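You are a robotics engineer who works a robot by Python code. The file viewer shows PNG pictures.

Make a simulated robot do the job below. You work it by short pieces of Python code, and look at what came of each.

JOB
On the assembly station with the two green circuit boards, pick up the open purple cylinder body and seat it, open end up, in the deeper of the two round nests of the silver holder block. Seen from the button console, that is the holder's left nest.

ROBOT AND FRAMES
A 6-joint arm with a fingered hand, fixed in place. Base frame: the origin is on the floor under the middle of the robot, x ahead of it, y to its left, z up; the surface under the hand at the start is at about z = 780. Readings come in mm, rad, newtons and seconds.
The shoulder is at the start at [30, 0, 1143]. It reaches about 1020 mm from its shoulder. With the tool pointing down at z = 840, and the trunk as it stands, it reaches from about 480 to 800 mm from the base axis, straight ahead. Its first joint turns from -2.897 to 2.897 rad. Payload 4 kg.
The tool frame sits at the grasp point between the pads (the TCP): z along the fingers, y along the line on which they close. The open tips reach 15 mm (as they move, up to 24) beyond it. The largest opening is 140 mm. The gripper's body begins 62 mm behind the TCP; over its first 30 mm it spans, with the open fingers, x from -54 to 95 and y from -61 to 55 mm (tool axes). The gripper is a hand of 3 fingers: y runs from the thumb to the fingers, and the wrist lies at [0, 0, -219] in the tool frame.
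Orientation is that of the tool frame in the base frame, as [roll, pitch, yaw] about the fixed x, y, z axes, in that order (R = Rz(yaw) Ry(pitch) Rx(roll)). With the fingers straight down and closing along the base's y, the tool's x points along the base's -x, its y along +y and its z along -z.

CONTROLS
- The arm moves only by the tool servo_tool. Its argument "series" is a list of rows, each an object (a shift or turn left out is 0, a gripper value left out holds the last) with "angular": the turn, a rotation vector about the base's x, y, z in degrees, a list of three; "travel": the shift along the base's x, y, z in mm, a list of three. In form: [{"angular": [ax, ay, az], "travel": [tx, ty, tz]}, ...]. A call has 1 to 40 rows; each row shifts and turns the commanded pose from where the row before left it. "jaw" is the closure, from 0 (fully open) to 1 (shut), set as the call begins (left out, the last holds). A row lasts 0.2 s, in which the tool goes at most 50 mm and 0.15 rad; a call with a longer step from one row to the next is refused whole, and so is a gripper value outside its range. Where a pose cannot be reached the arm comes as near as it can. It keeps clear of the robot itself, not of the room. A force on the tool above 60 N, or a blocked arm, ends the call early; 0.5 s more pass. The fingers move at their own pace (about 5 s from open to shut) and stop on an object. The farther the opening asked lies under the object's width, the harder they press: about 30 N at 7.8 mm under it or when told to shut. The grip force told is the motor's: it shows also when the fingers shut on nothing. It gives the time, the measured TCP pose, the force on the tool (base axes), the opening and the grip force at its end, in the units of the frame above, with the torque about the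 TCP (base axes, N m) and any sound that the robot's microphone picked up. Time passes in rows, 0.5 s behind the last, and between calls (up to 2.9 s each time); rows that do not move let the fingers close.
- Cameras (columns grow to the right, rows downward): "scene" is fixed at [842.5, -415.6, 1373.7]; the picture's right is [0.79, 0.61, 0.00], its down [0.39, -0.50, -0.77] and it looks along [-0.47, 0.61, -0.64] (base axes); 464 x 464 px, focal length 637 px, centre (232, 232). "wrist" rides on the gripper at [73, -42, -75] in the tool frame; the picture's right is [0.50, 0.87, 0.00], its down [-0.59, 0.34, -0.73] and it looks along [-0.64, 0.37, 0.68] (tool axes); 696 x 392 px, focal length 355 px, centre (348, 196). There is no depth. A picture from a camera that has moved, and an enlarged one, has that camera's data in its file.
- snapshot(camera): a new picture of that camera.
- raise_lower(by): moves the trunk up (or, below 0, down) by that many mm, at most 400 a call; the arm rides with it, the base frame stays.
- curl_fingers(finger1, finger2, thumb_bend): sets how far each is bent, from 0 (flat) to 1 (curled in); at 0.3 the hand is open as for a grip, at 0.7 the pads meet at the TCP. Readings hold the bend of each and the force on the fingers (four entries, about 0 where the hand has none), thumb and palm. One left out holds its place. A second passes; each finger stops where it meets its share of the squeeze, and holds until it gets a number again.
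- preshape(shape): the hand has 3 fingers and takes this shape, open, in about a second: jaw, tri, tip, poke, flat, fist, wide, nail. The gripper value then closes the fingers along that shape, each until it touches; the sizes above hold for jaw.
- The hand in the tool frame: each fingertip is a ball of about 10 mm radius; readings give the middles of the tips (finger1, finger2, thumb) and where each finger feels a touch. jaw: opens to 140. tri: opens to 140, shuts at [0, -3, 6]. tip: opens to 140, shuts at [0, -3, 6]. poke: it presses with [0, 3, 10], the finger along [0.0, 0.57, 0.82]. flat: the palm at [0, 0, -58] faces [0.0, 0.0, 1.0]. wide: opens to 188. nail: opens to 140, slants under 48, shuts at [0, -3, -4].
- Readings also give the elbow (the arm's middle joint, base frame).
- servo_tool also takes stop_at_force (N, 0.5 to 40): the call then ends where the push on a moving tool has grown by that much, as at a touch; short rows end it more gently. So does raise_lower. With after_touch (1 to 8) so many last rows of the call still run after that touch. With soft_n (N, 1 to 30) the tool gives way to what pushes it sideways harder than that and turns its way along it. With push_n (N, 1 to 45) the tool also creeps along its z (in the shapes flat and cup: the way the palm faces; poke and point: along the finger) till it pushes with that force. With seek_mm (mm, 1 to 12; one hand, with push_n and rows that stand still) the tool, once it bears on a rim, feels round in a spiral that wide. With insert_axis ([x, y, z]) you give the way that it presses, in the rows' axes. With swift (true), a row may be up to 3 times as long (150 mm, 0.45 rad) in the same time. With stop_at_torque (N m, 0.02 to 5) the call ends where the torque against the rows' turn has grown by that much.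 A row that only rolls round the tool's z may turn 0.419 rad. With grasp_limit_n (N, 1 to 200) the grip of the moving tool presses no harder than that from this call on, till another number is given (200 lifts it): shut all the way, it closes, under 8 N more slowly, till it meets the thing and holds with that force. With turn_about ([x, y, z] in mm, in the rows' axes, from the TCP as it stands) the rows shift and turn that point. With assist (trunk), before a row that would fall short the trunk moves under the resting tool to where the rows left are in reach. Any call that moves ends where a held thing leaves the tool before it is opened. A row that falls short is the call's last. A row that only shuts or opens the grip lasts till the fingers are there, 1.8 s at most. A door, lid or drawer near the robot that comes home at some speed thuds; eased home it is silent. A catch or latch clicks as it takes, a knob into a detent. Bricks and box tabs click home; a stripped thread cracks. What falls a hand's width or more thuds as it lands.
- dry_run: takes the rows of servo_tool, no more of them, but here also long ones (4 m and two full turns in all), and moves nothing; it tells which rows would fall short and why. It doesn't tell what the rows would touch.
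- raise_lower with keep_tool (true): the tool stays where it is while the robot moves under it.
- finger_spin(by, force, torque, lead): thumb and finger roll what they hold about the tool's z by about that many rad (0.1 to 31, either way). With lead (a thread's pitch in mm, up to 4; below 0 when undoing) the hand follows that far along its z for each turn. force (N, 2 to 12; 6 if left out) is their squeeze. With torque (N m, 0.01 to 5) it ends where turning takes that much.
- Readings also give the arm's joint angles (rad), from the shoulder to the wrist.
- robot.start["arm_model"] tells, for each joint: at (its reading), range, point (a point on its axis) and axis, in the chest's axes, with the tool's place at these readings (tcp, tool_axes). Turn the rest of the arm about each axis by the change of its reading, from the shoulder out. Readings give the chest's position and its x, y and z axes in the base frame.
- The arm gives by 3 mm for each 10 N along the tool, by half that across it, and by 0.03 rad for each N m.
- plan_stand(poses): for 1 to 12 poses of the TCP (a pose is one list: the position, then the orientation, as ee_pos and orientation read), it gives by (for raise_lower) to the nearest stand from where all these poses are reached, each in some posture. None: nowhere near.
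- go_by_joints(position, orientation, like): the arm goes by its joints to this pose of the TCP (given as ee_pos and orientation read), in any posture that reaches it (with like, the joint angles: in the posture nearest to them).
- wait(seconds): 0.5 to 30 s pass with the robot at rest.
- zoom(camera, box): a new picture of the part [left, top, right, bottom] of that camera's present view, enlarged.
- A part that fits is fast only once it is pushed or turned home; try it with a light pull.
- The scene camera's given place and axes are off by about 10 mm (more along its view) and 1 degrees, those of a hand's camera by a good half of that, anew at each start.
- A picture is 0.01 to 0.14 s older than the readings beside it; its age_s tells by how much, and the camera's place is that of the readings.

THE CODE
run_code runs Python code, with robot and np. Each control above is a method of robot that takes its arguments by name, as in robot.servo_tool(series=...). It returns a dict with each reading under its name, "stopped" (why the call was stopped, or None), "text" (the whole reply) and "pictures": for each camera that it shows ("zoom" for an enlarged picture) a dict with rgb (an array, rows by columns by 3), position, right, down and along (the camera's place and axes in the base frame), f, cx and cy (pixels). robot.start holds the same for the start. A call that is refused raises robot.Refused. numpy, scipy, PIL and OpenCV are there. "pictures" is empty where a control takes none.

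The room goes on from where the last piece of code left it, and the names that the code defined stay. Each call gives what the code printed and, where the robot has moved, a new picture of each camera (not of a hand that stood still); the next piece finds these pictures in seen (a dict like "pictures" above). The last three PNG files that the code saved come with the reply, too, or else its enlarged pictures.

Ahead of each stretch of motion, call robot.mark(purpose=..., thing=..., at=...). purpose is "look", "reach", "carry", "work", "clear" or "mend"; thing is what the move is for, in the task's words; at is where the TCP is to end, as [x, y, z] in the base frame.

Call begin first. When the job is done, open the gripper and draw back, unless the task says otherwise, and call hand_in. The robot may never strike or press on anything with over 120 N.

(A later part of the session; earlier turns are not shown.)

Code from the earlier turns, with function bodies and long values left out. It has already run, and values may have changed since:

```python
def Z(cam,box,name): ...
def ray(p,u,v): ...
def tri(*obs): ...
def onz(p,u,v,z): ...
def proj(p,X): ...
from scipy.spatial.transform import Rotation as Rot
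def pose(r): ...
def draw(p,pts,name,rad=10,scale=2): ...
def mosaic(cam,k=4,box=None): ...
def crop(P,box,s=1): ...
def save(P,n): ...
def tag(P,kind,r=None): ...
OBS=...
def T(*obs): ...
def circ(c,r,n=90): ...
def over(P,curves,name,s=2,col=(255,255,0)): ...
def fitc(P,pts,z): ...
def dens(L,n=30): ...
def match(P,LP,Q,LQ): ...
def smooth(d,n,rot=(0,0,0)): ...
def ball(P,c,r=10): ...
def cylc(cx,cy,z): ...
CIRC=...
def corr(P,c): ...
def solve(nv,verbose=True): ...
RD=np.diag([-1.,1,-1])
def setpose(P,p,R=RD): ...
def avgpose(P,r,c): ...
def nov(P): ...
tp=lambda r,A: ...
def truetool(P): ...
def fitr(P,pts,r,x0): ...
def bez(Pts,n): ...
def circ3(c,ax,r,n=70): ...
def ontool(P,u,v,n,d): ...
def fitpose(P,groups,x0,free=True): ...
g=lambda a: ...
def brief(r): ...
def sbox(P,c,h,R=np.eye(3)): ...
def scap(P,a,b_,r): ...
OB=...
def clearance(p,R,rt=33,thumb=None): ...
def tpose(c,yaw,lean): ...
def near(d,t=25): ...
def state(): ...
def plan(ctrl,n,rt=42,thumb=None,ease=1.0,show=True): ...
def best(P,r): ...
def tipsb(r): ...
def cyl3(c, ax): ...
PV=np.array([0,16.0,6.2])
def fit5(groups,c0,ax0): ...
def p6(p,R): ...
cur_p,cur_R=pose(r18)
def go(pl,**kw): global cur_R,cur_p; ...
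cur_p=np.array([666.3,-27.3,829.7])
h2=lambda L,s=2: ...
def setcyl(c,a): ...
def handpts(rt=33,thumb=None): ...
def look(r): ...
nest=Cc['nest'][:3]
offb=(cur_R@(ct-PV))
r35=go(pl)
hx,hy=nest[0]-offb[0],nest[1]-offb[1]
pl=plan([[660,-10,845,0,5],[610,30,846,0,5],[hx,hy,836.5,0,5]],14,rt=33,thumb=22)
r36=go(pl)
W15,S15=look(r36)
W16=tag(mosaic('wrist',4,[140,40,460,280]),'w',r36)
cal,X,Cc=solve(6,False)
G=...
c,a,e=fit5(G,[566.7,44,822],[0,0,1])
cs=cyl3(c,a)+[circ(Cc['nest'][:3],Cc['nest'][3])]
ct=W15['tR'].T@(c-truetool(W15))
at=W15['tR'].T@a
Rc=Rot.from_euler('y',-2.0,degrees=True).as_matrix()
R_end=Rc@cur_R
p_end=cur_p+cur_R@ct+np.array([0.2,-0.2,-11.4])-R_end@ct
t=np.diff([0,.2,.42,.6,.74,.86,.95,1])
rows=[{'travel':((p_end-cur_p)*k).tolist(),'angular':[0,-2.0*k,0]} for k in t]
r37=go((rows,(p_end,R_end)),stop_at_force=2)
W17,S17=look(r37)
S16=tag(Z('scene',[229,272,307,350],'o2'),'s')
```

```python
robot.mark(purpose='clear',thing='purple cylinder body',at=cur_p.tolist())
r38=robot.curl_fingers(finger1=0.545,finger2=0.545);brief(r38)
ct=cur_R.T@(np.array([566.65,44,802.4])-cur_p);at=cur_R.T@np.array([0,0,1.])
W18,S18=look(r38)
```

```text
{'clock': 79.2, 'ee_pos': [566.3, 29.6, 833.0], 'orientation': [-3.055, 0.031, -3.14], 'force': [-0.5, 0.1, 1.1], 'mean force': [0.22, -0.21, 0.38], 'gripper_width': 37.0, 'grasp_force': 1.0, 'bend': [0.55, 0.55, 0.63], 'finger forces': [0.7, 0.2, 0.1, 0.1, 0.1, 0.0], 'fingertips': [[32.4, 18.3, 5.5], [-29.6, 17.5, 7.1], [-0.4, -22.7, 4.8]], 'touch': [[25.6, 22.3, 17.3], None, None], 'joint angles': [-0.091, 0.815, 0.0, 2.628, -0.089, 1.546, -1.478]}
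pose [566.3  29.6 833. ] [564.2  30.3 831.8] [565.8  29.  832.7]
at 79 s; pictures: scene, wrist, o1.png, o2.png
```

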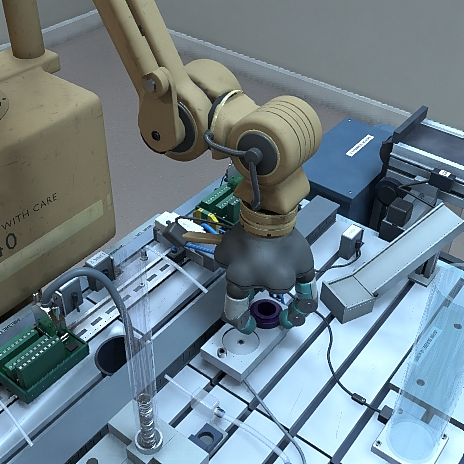

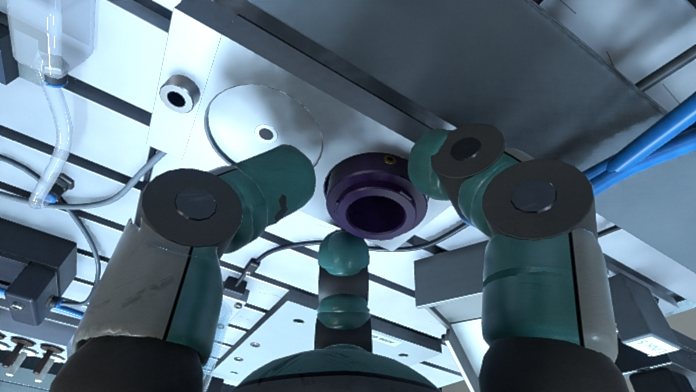

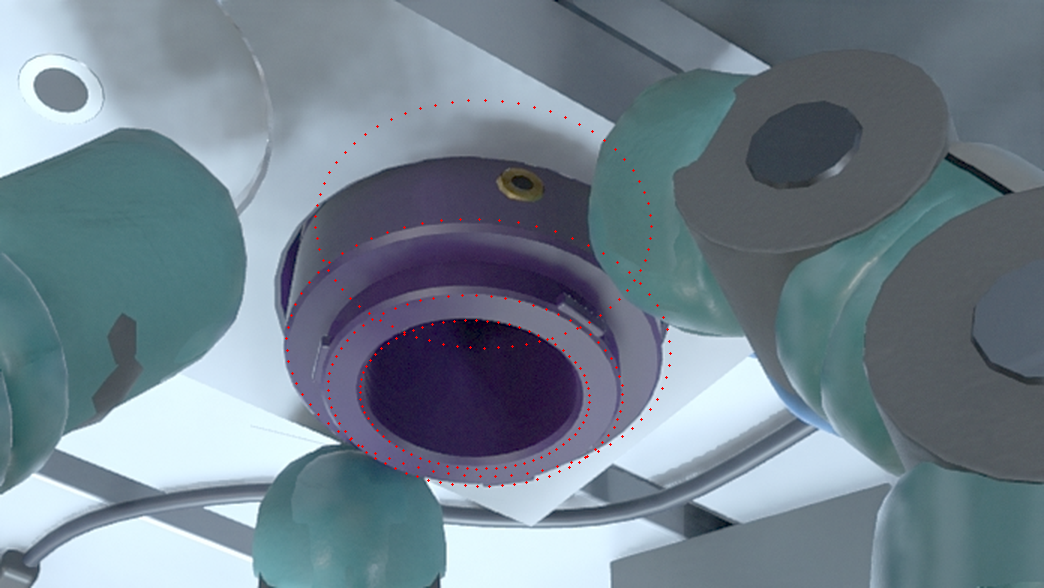

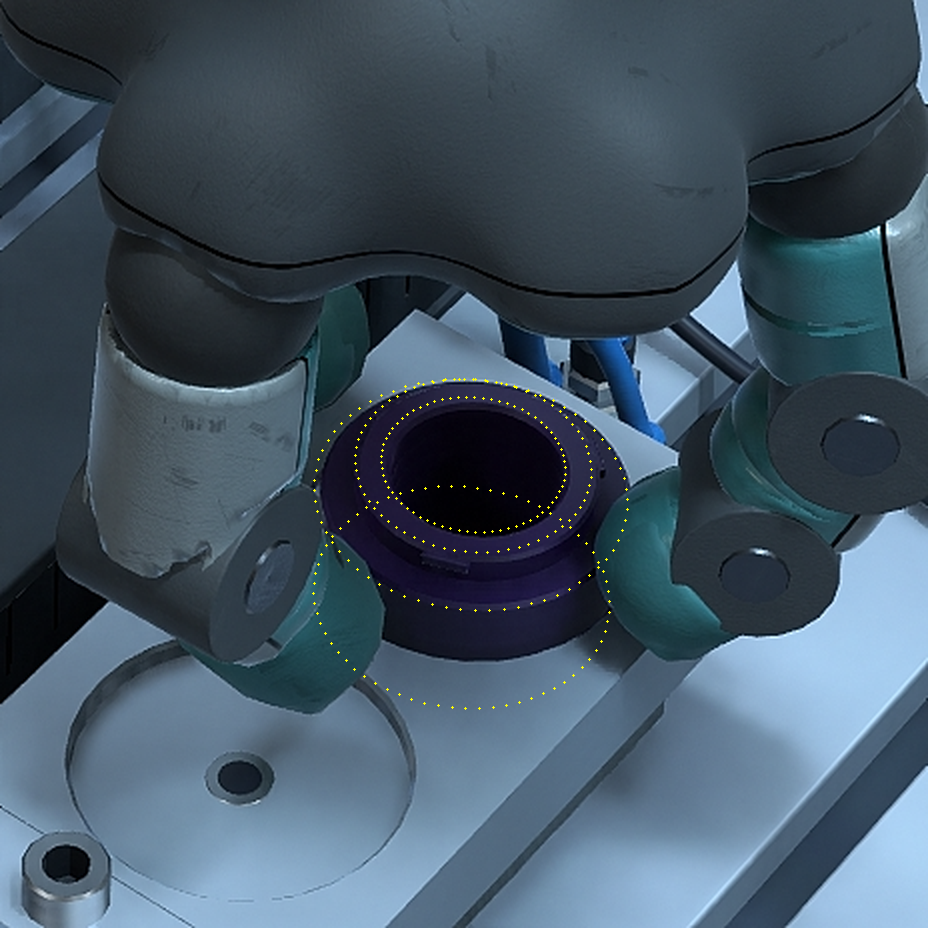

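```python
robot.mark(purpose='clear',thing='purple cylinder body',at=[530,25,985])
dlt=np.array([1.5,0,28.])
r39=go((smooth(dlt,4),(cur_p+dlt,cur_R)))
p_end=np.array([530,25,985.]);rv=np.degrees(Rot.from_matrix(RD@cur_R.T).as_rotvec())
r40=go((smooth(p_end-cur_p,16,rv),(p_end,RD)),jaw=0.0)
SF=tag(Z('scene',[226,275,304,353],'o2'),'s');SF['rgb']=g(SF['rgb'])
over(SF,cyl3([566.65,44,802.4],[0,0,1])[1:],'o2',2)
WF=tag(robot.snapshot(camera='wrist')['pictures']['wrist'],'w');best(WF,r40);u,v=proj(corr(WF,cal),[566.65,44,820]).astype(int);v=max(int(v),33);u=int(u)
WF=tag(Z('wrist',[u-70,max(v-40,0),u+70,max(v-40,0)+79],'o1'),'w');best(WF,r40);over(WF,cyl3([566.65,44,802.4],[0,0,1])[1:],'o1',1.5,(255,0,0))
MSF=mosaic('scene',3);save(MSF,'o3')
```

```text
{'clock': 80.5, 'ee_pos': [566.8, 29.7, 860.4], 'orientation': [-3.055, 0.031, -3.14], 'force': [-0.7, 0.3, 0.6], 'gripper_width': 38.4, 'grasp_force': 0.0, 'bend': [0.54, 0.54, 0.63], 'finger forces': [0.0, 0.0, 0.0, 0.1, 0.1, 0.0], 'fingertips': [[33.0, 18.6, 5.8], [-33.0, 18.6, 5.8], [-0.4, -22.7, 4.8]], 'joint angles': [-0.093, 0.75, 0.0, 2.564, -0.089, 1.546, -1.477]}
aim [567.3  29.  860.7] ang err [0.04 0.22 0.09]
{'clock': 84.2, 'ee_pos': [530.2, 24.6, 984.6], 'orientation': [-3.141, -0.001, -3.141], 'force': [-1.0, -0.1, -0.2], 'gripper_width': 139.1, 'grasp_force': 0.0, 'bend': [0.3, 0.3, 0.3], 'finger forces': [0.0, 0.0, 0.0, 0.0, 0.1, 0.0], 'fingertips': [[70.2, 40.4, 5.1], [-69.4, 39.7, 4.2], [0.1, -80.6, 6.0]], 'joint angles': [-0.052, 0.422, 0.0, 2.295, -0.002, 1.571, -1.52]}
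aim [530.  25. 985.] ang err [-0.03  0.06  0.03]
pose [530.2  24.6 984.6] [529.8  25.3 984.6] [530.  25. 985.]
pose [530.2  24.6 984.6] [529.8  25.3 984.6] [530.  25. 985.]
at 84 s; pictures: scene, wrist, o2.png, o1.png, o3.png
```

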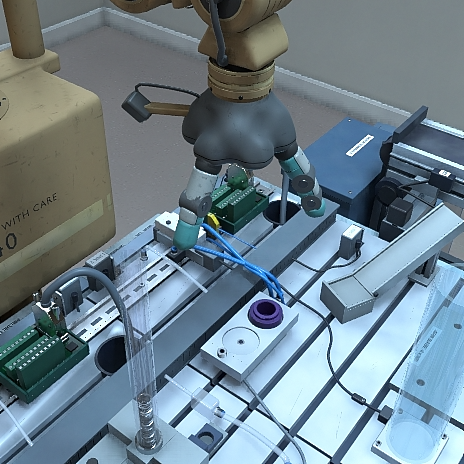

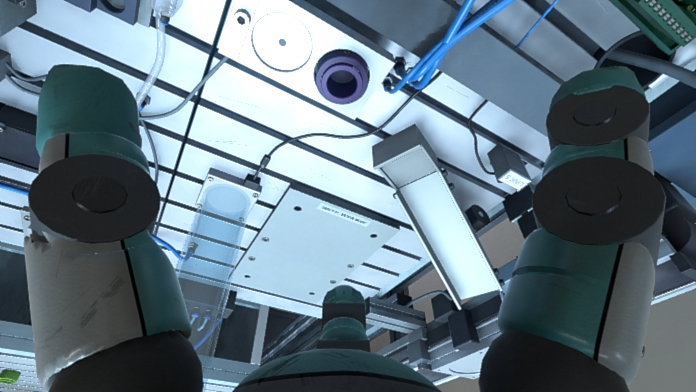

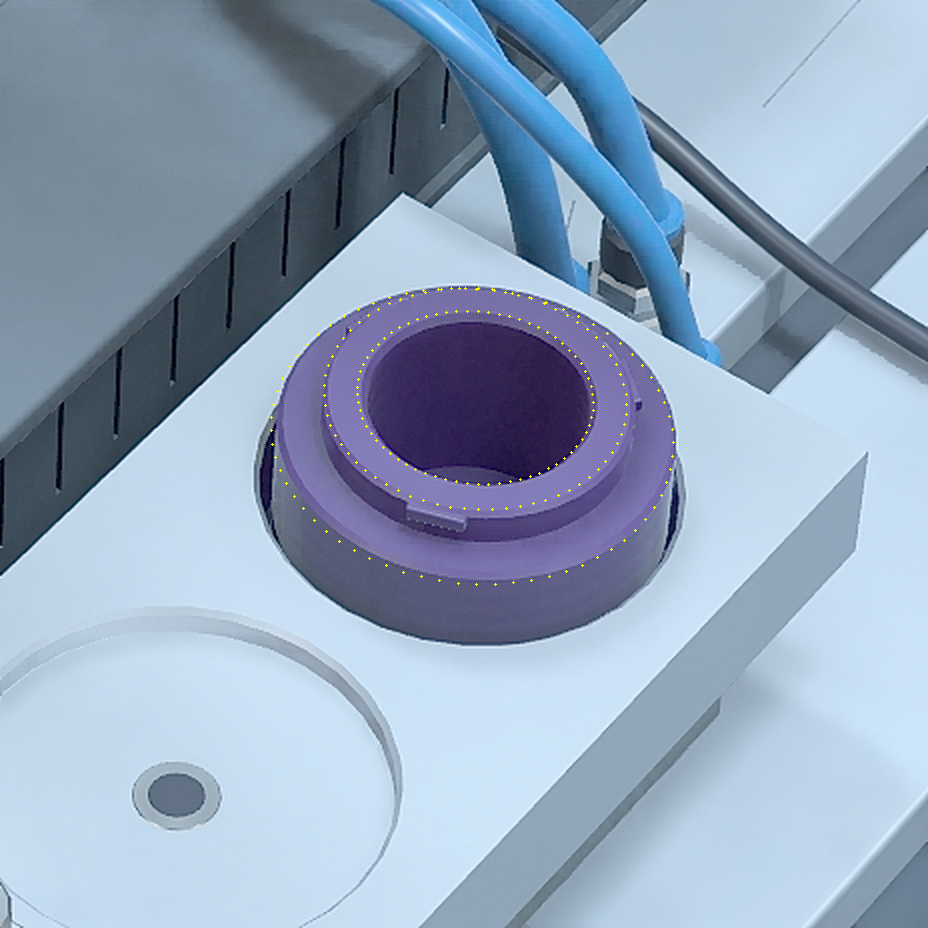

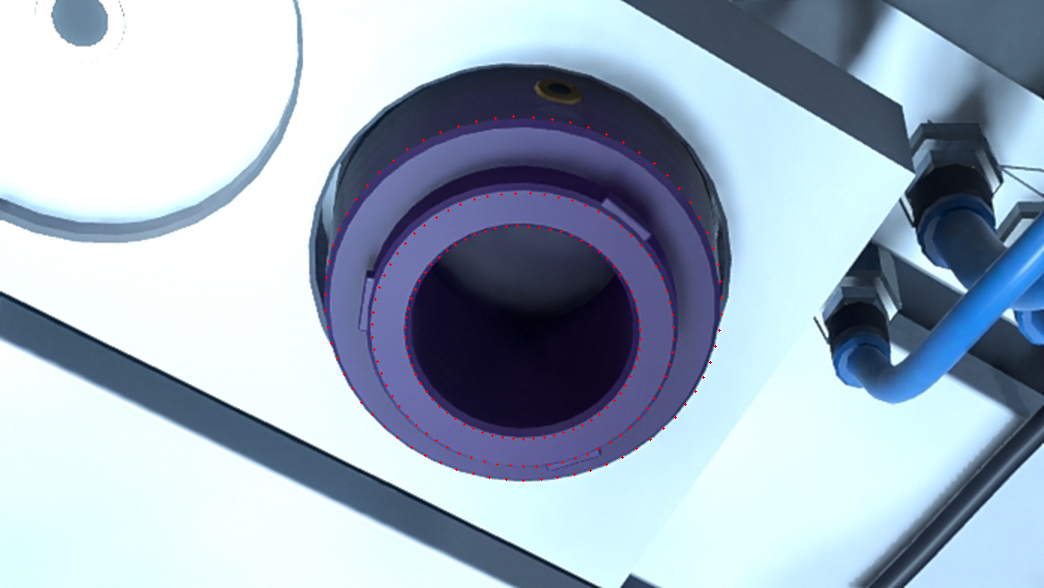

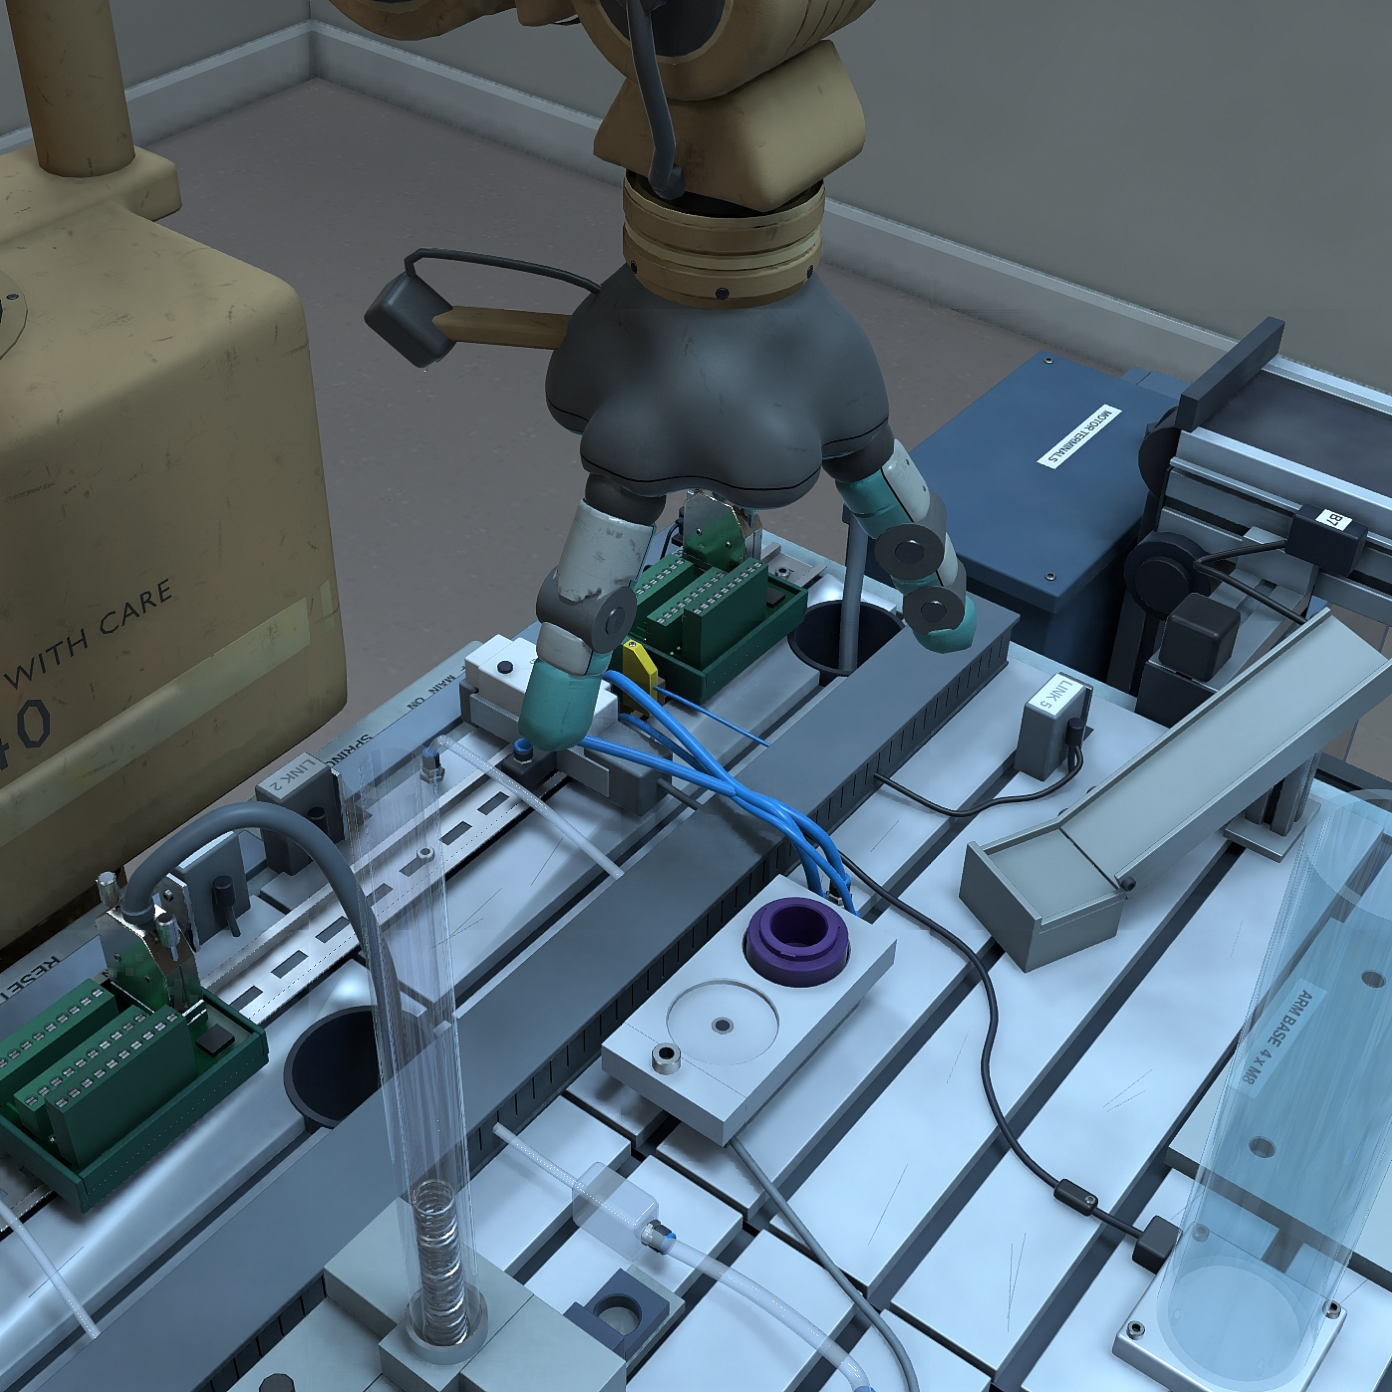

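Request:
hand_in()

```text
Handed in.
```

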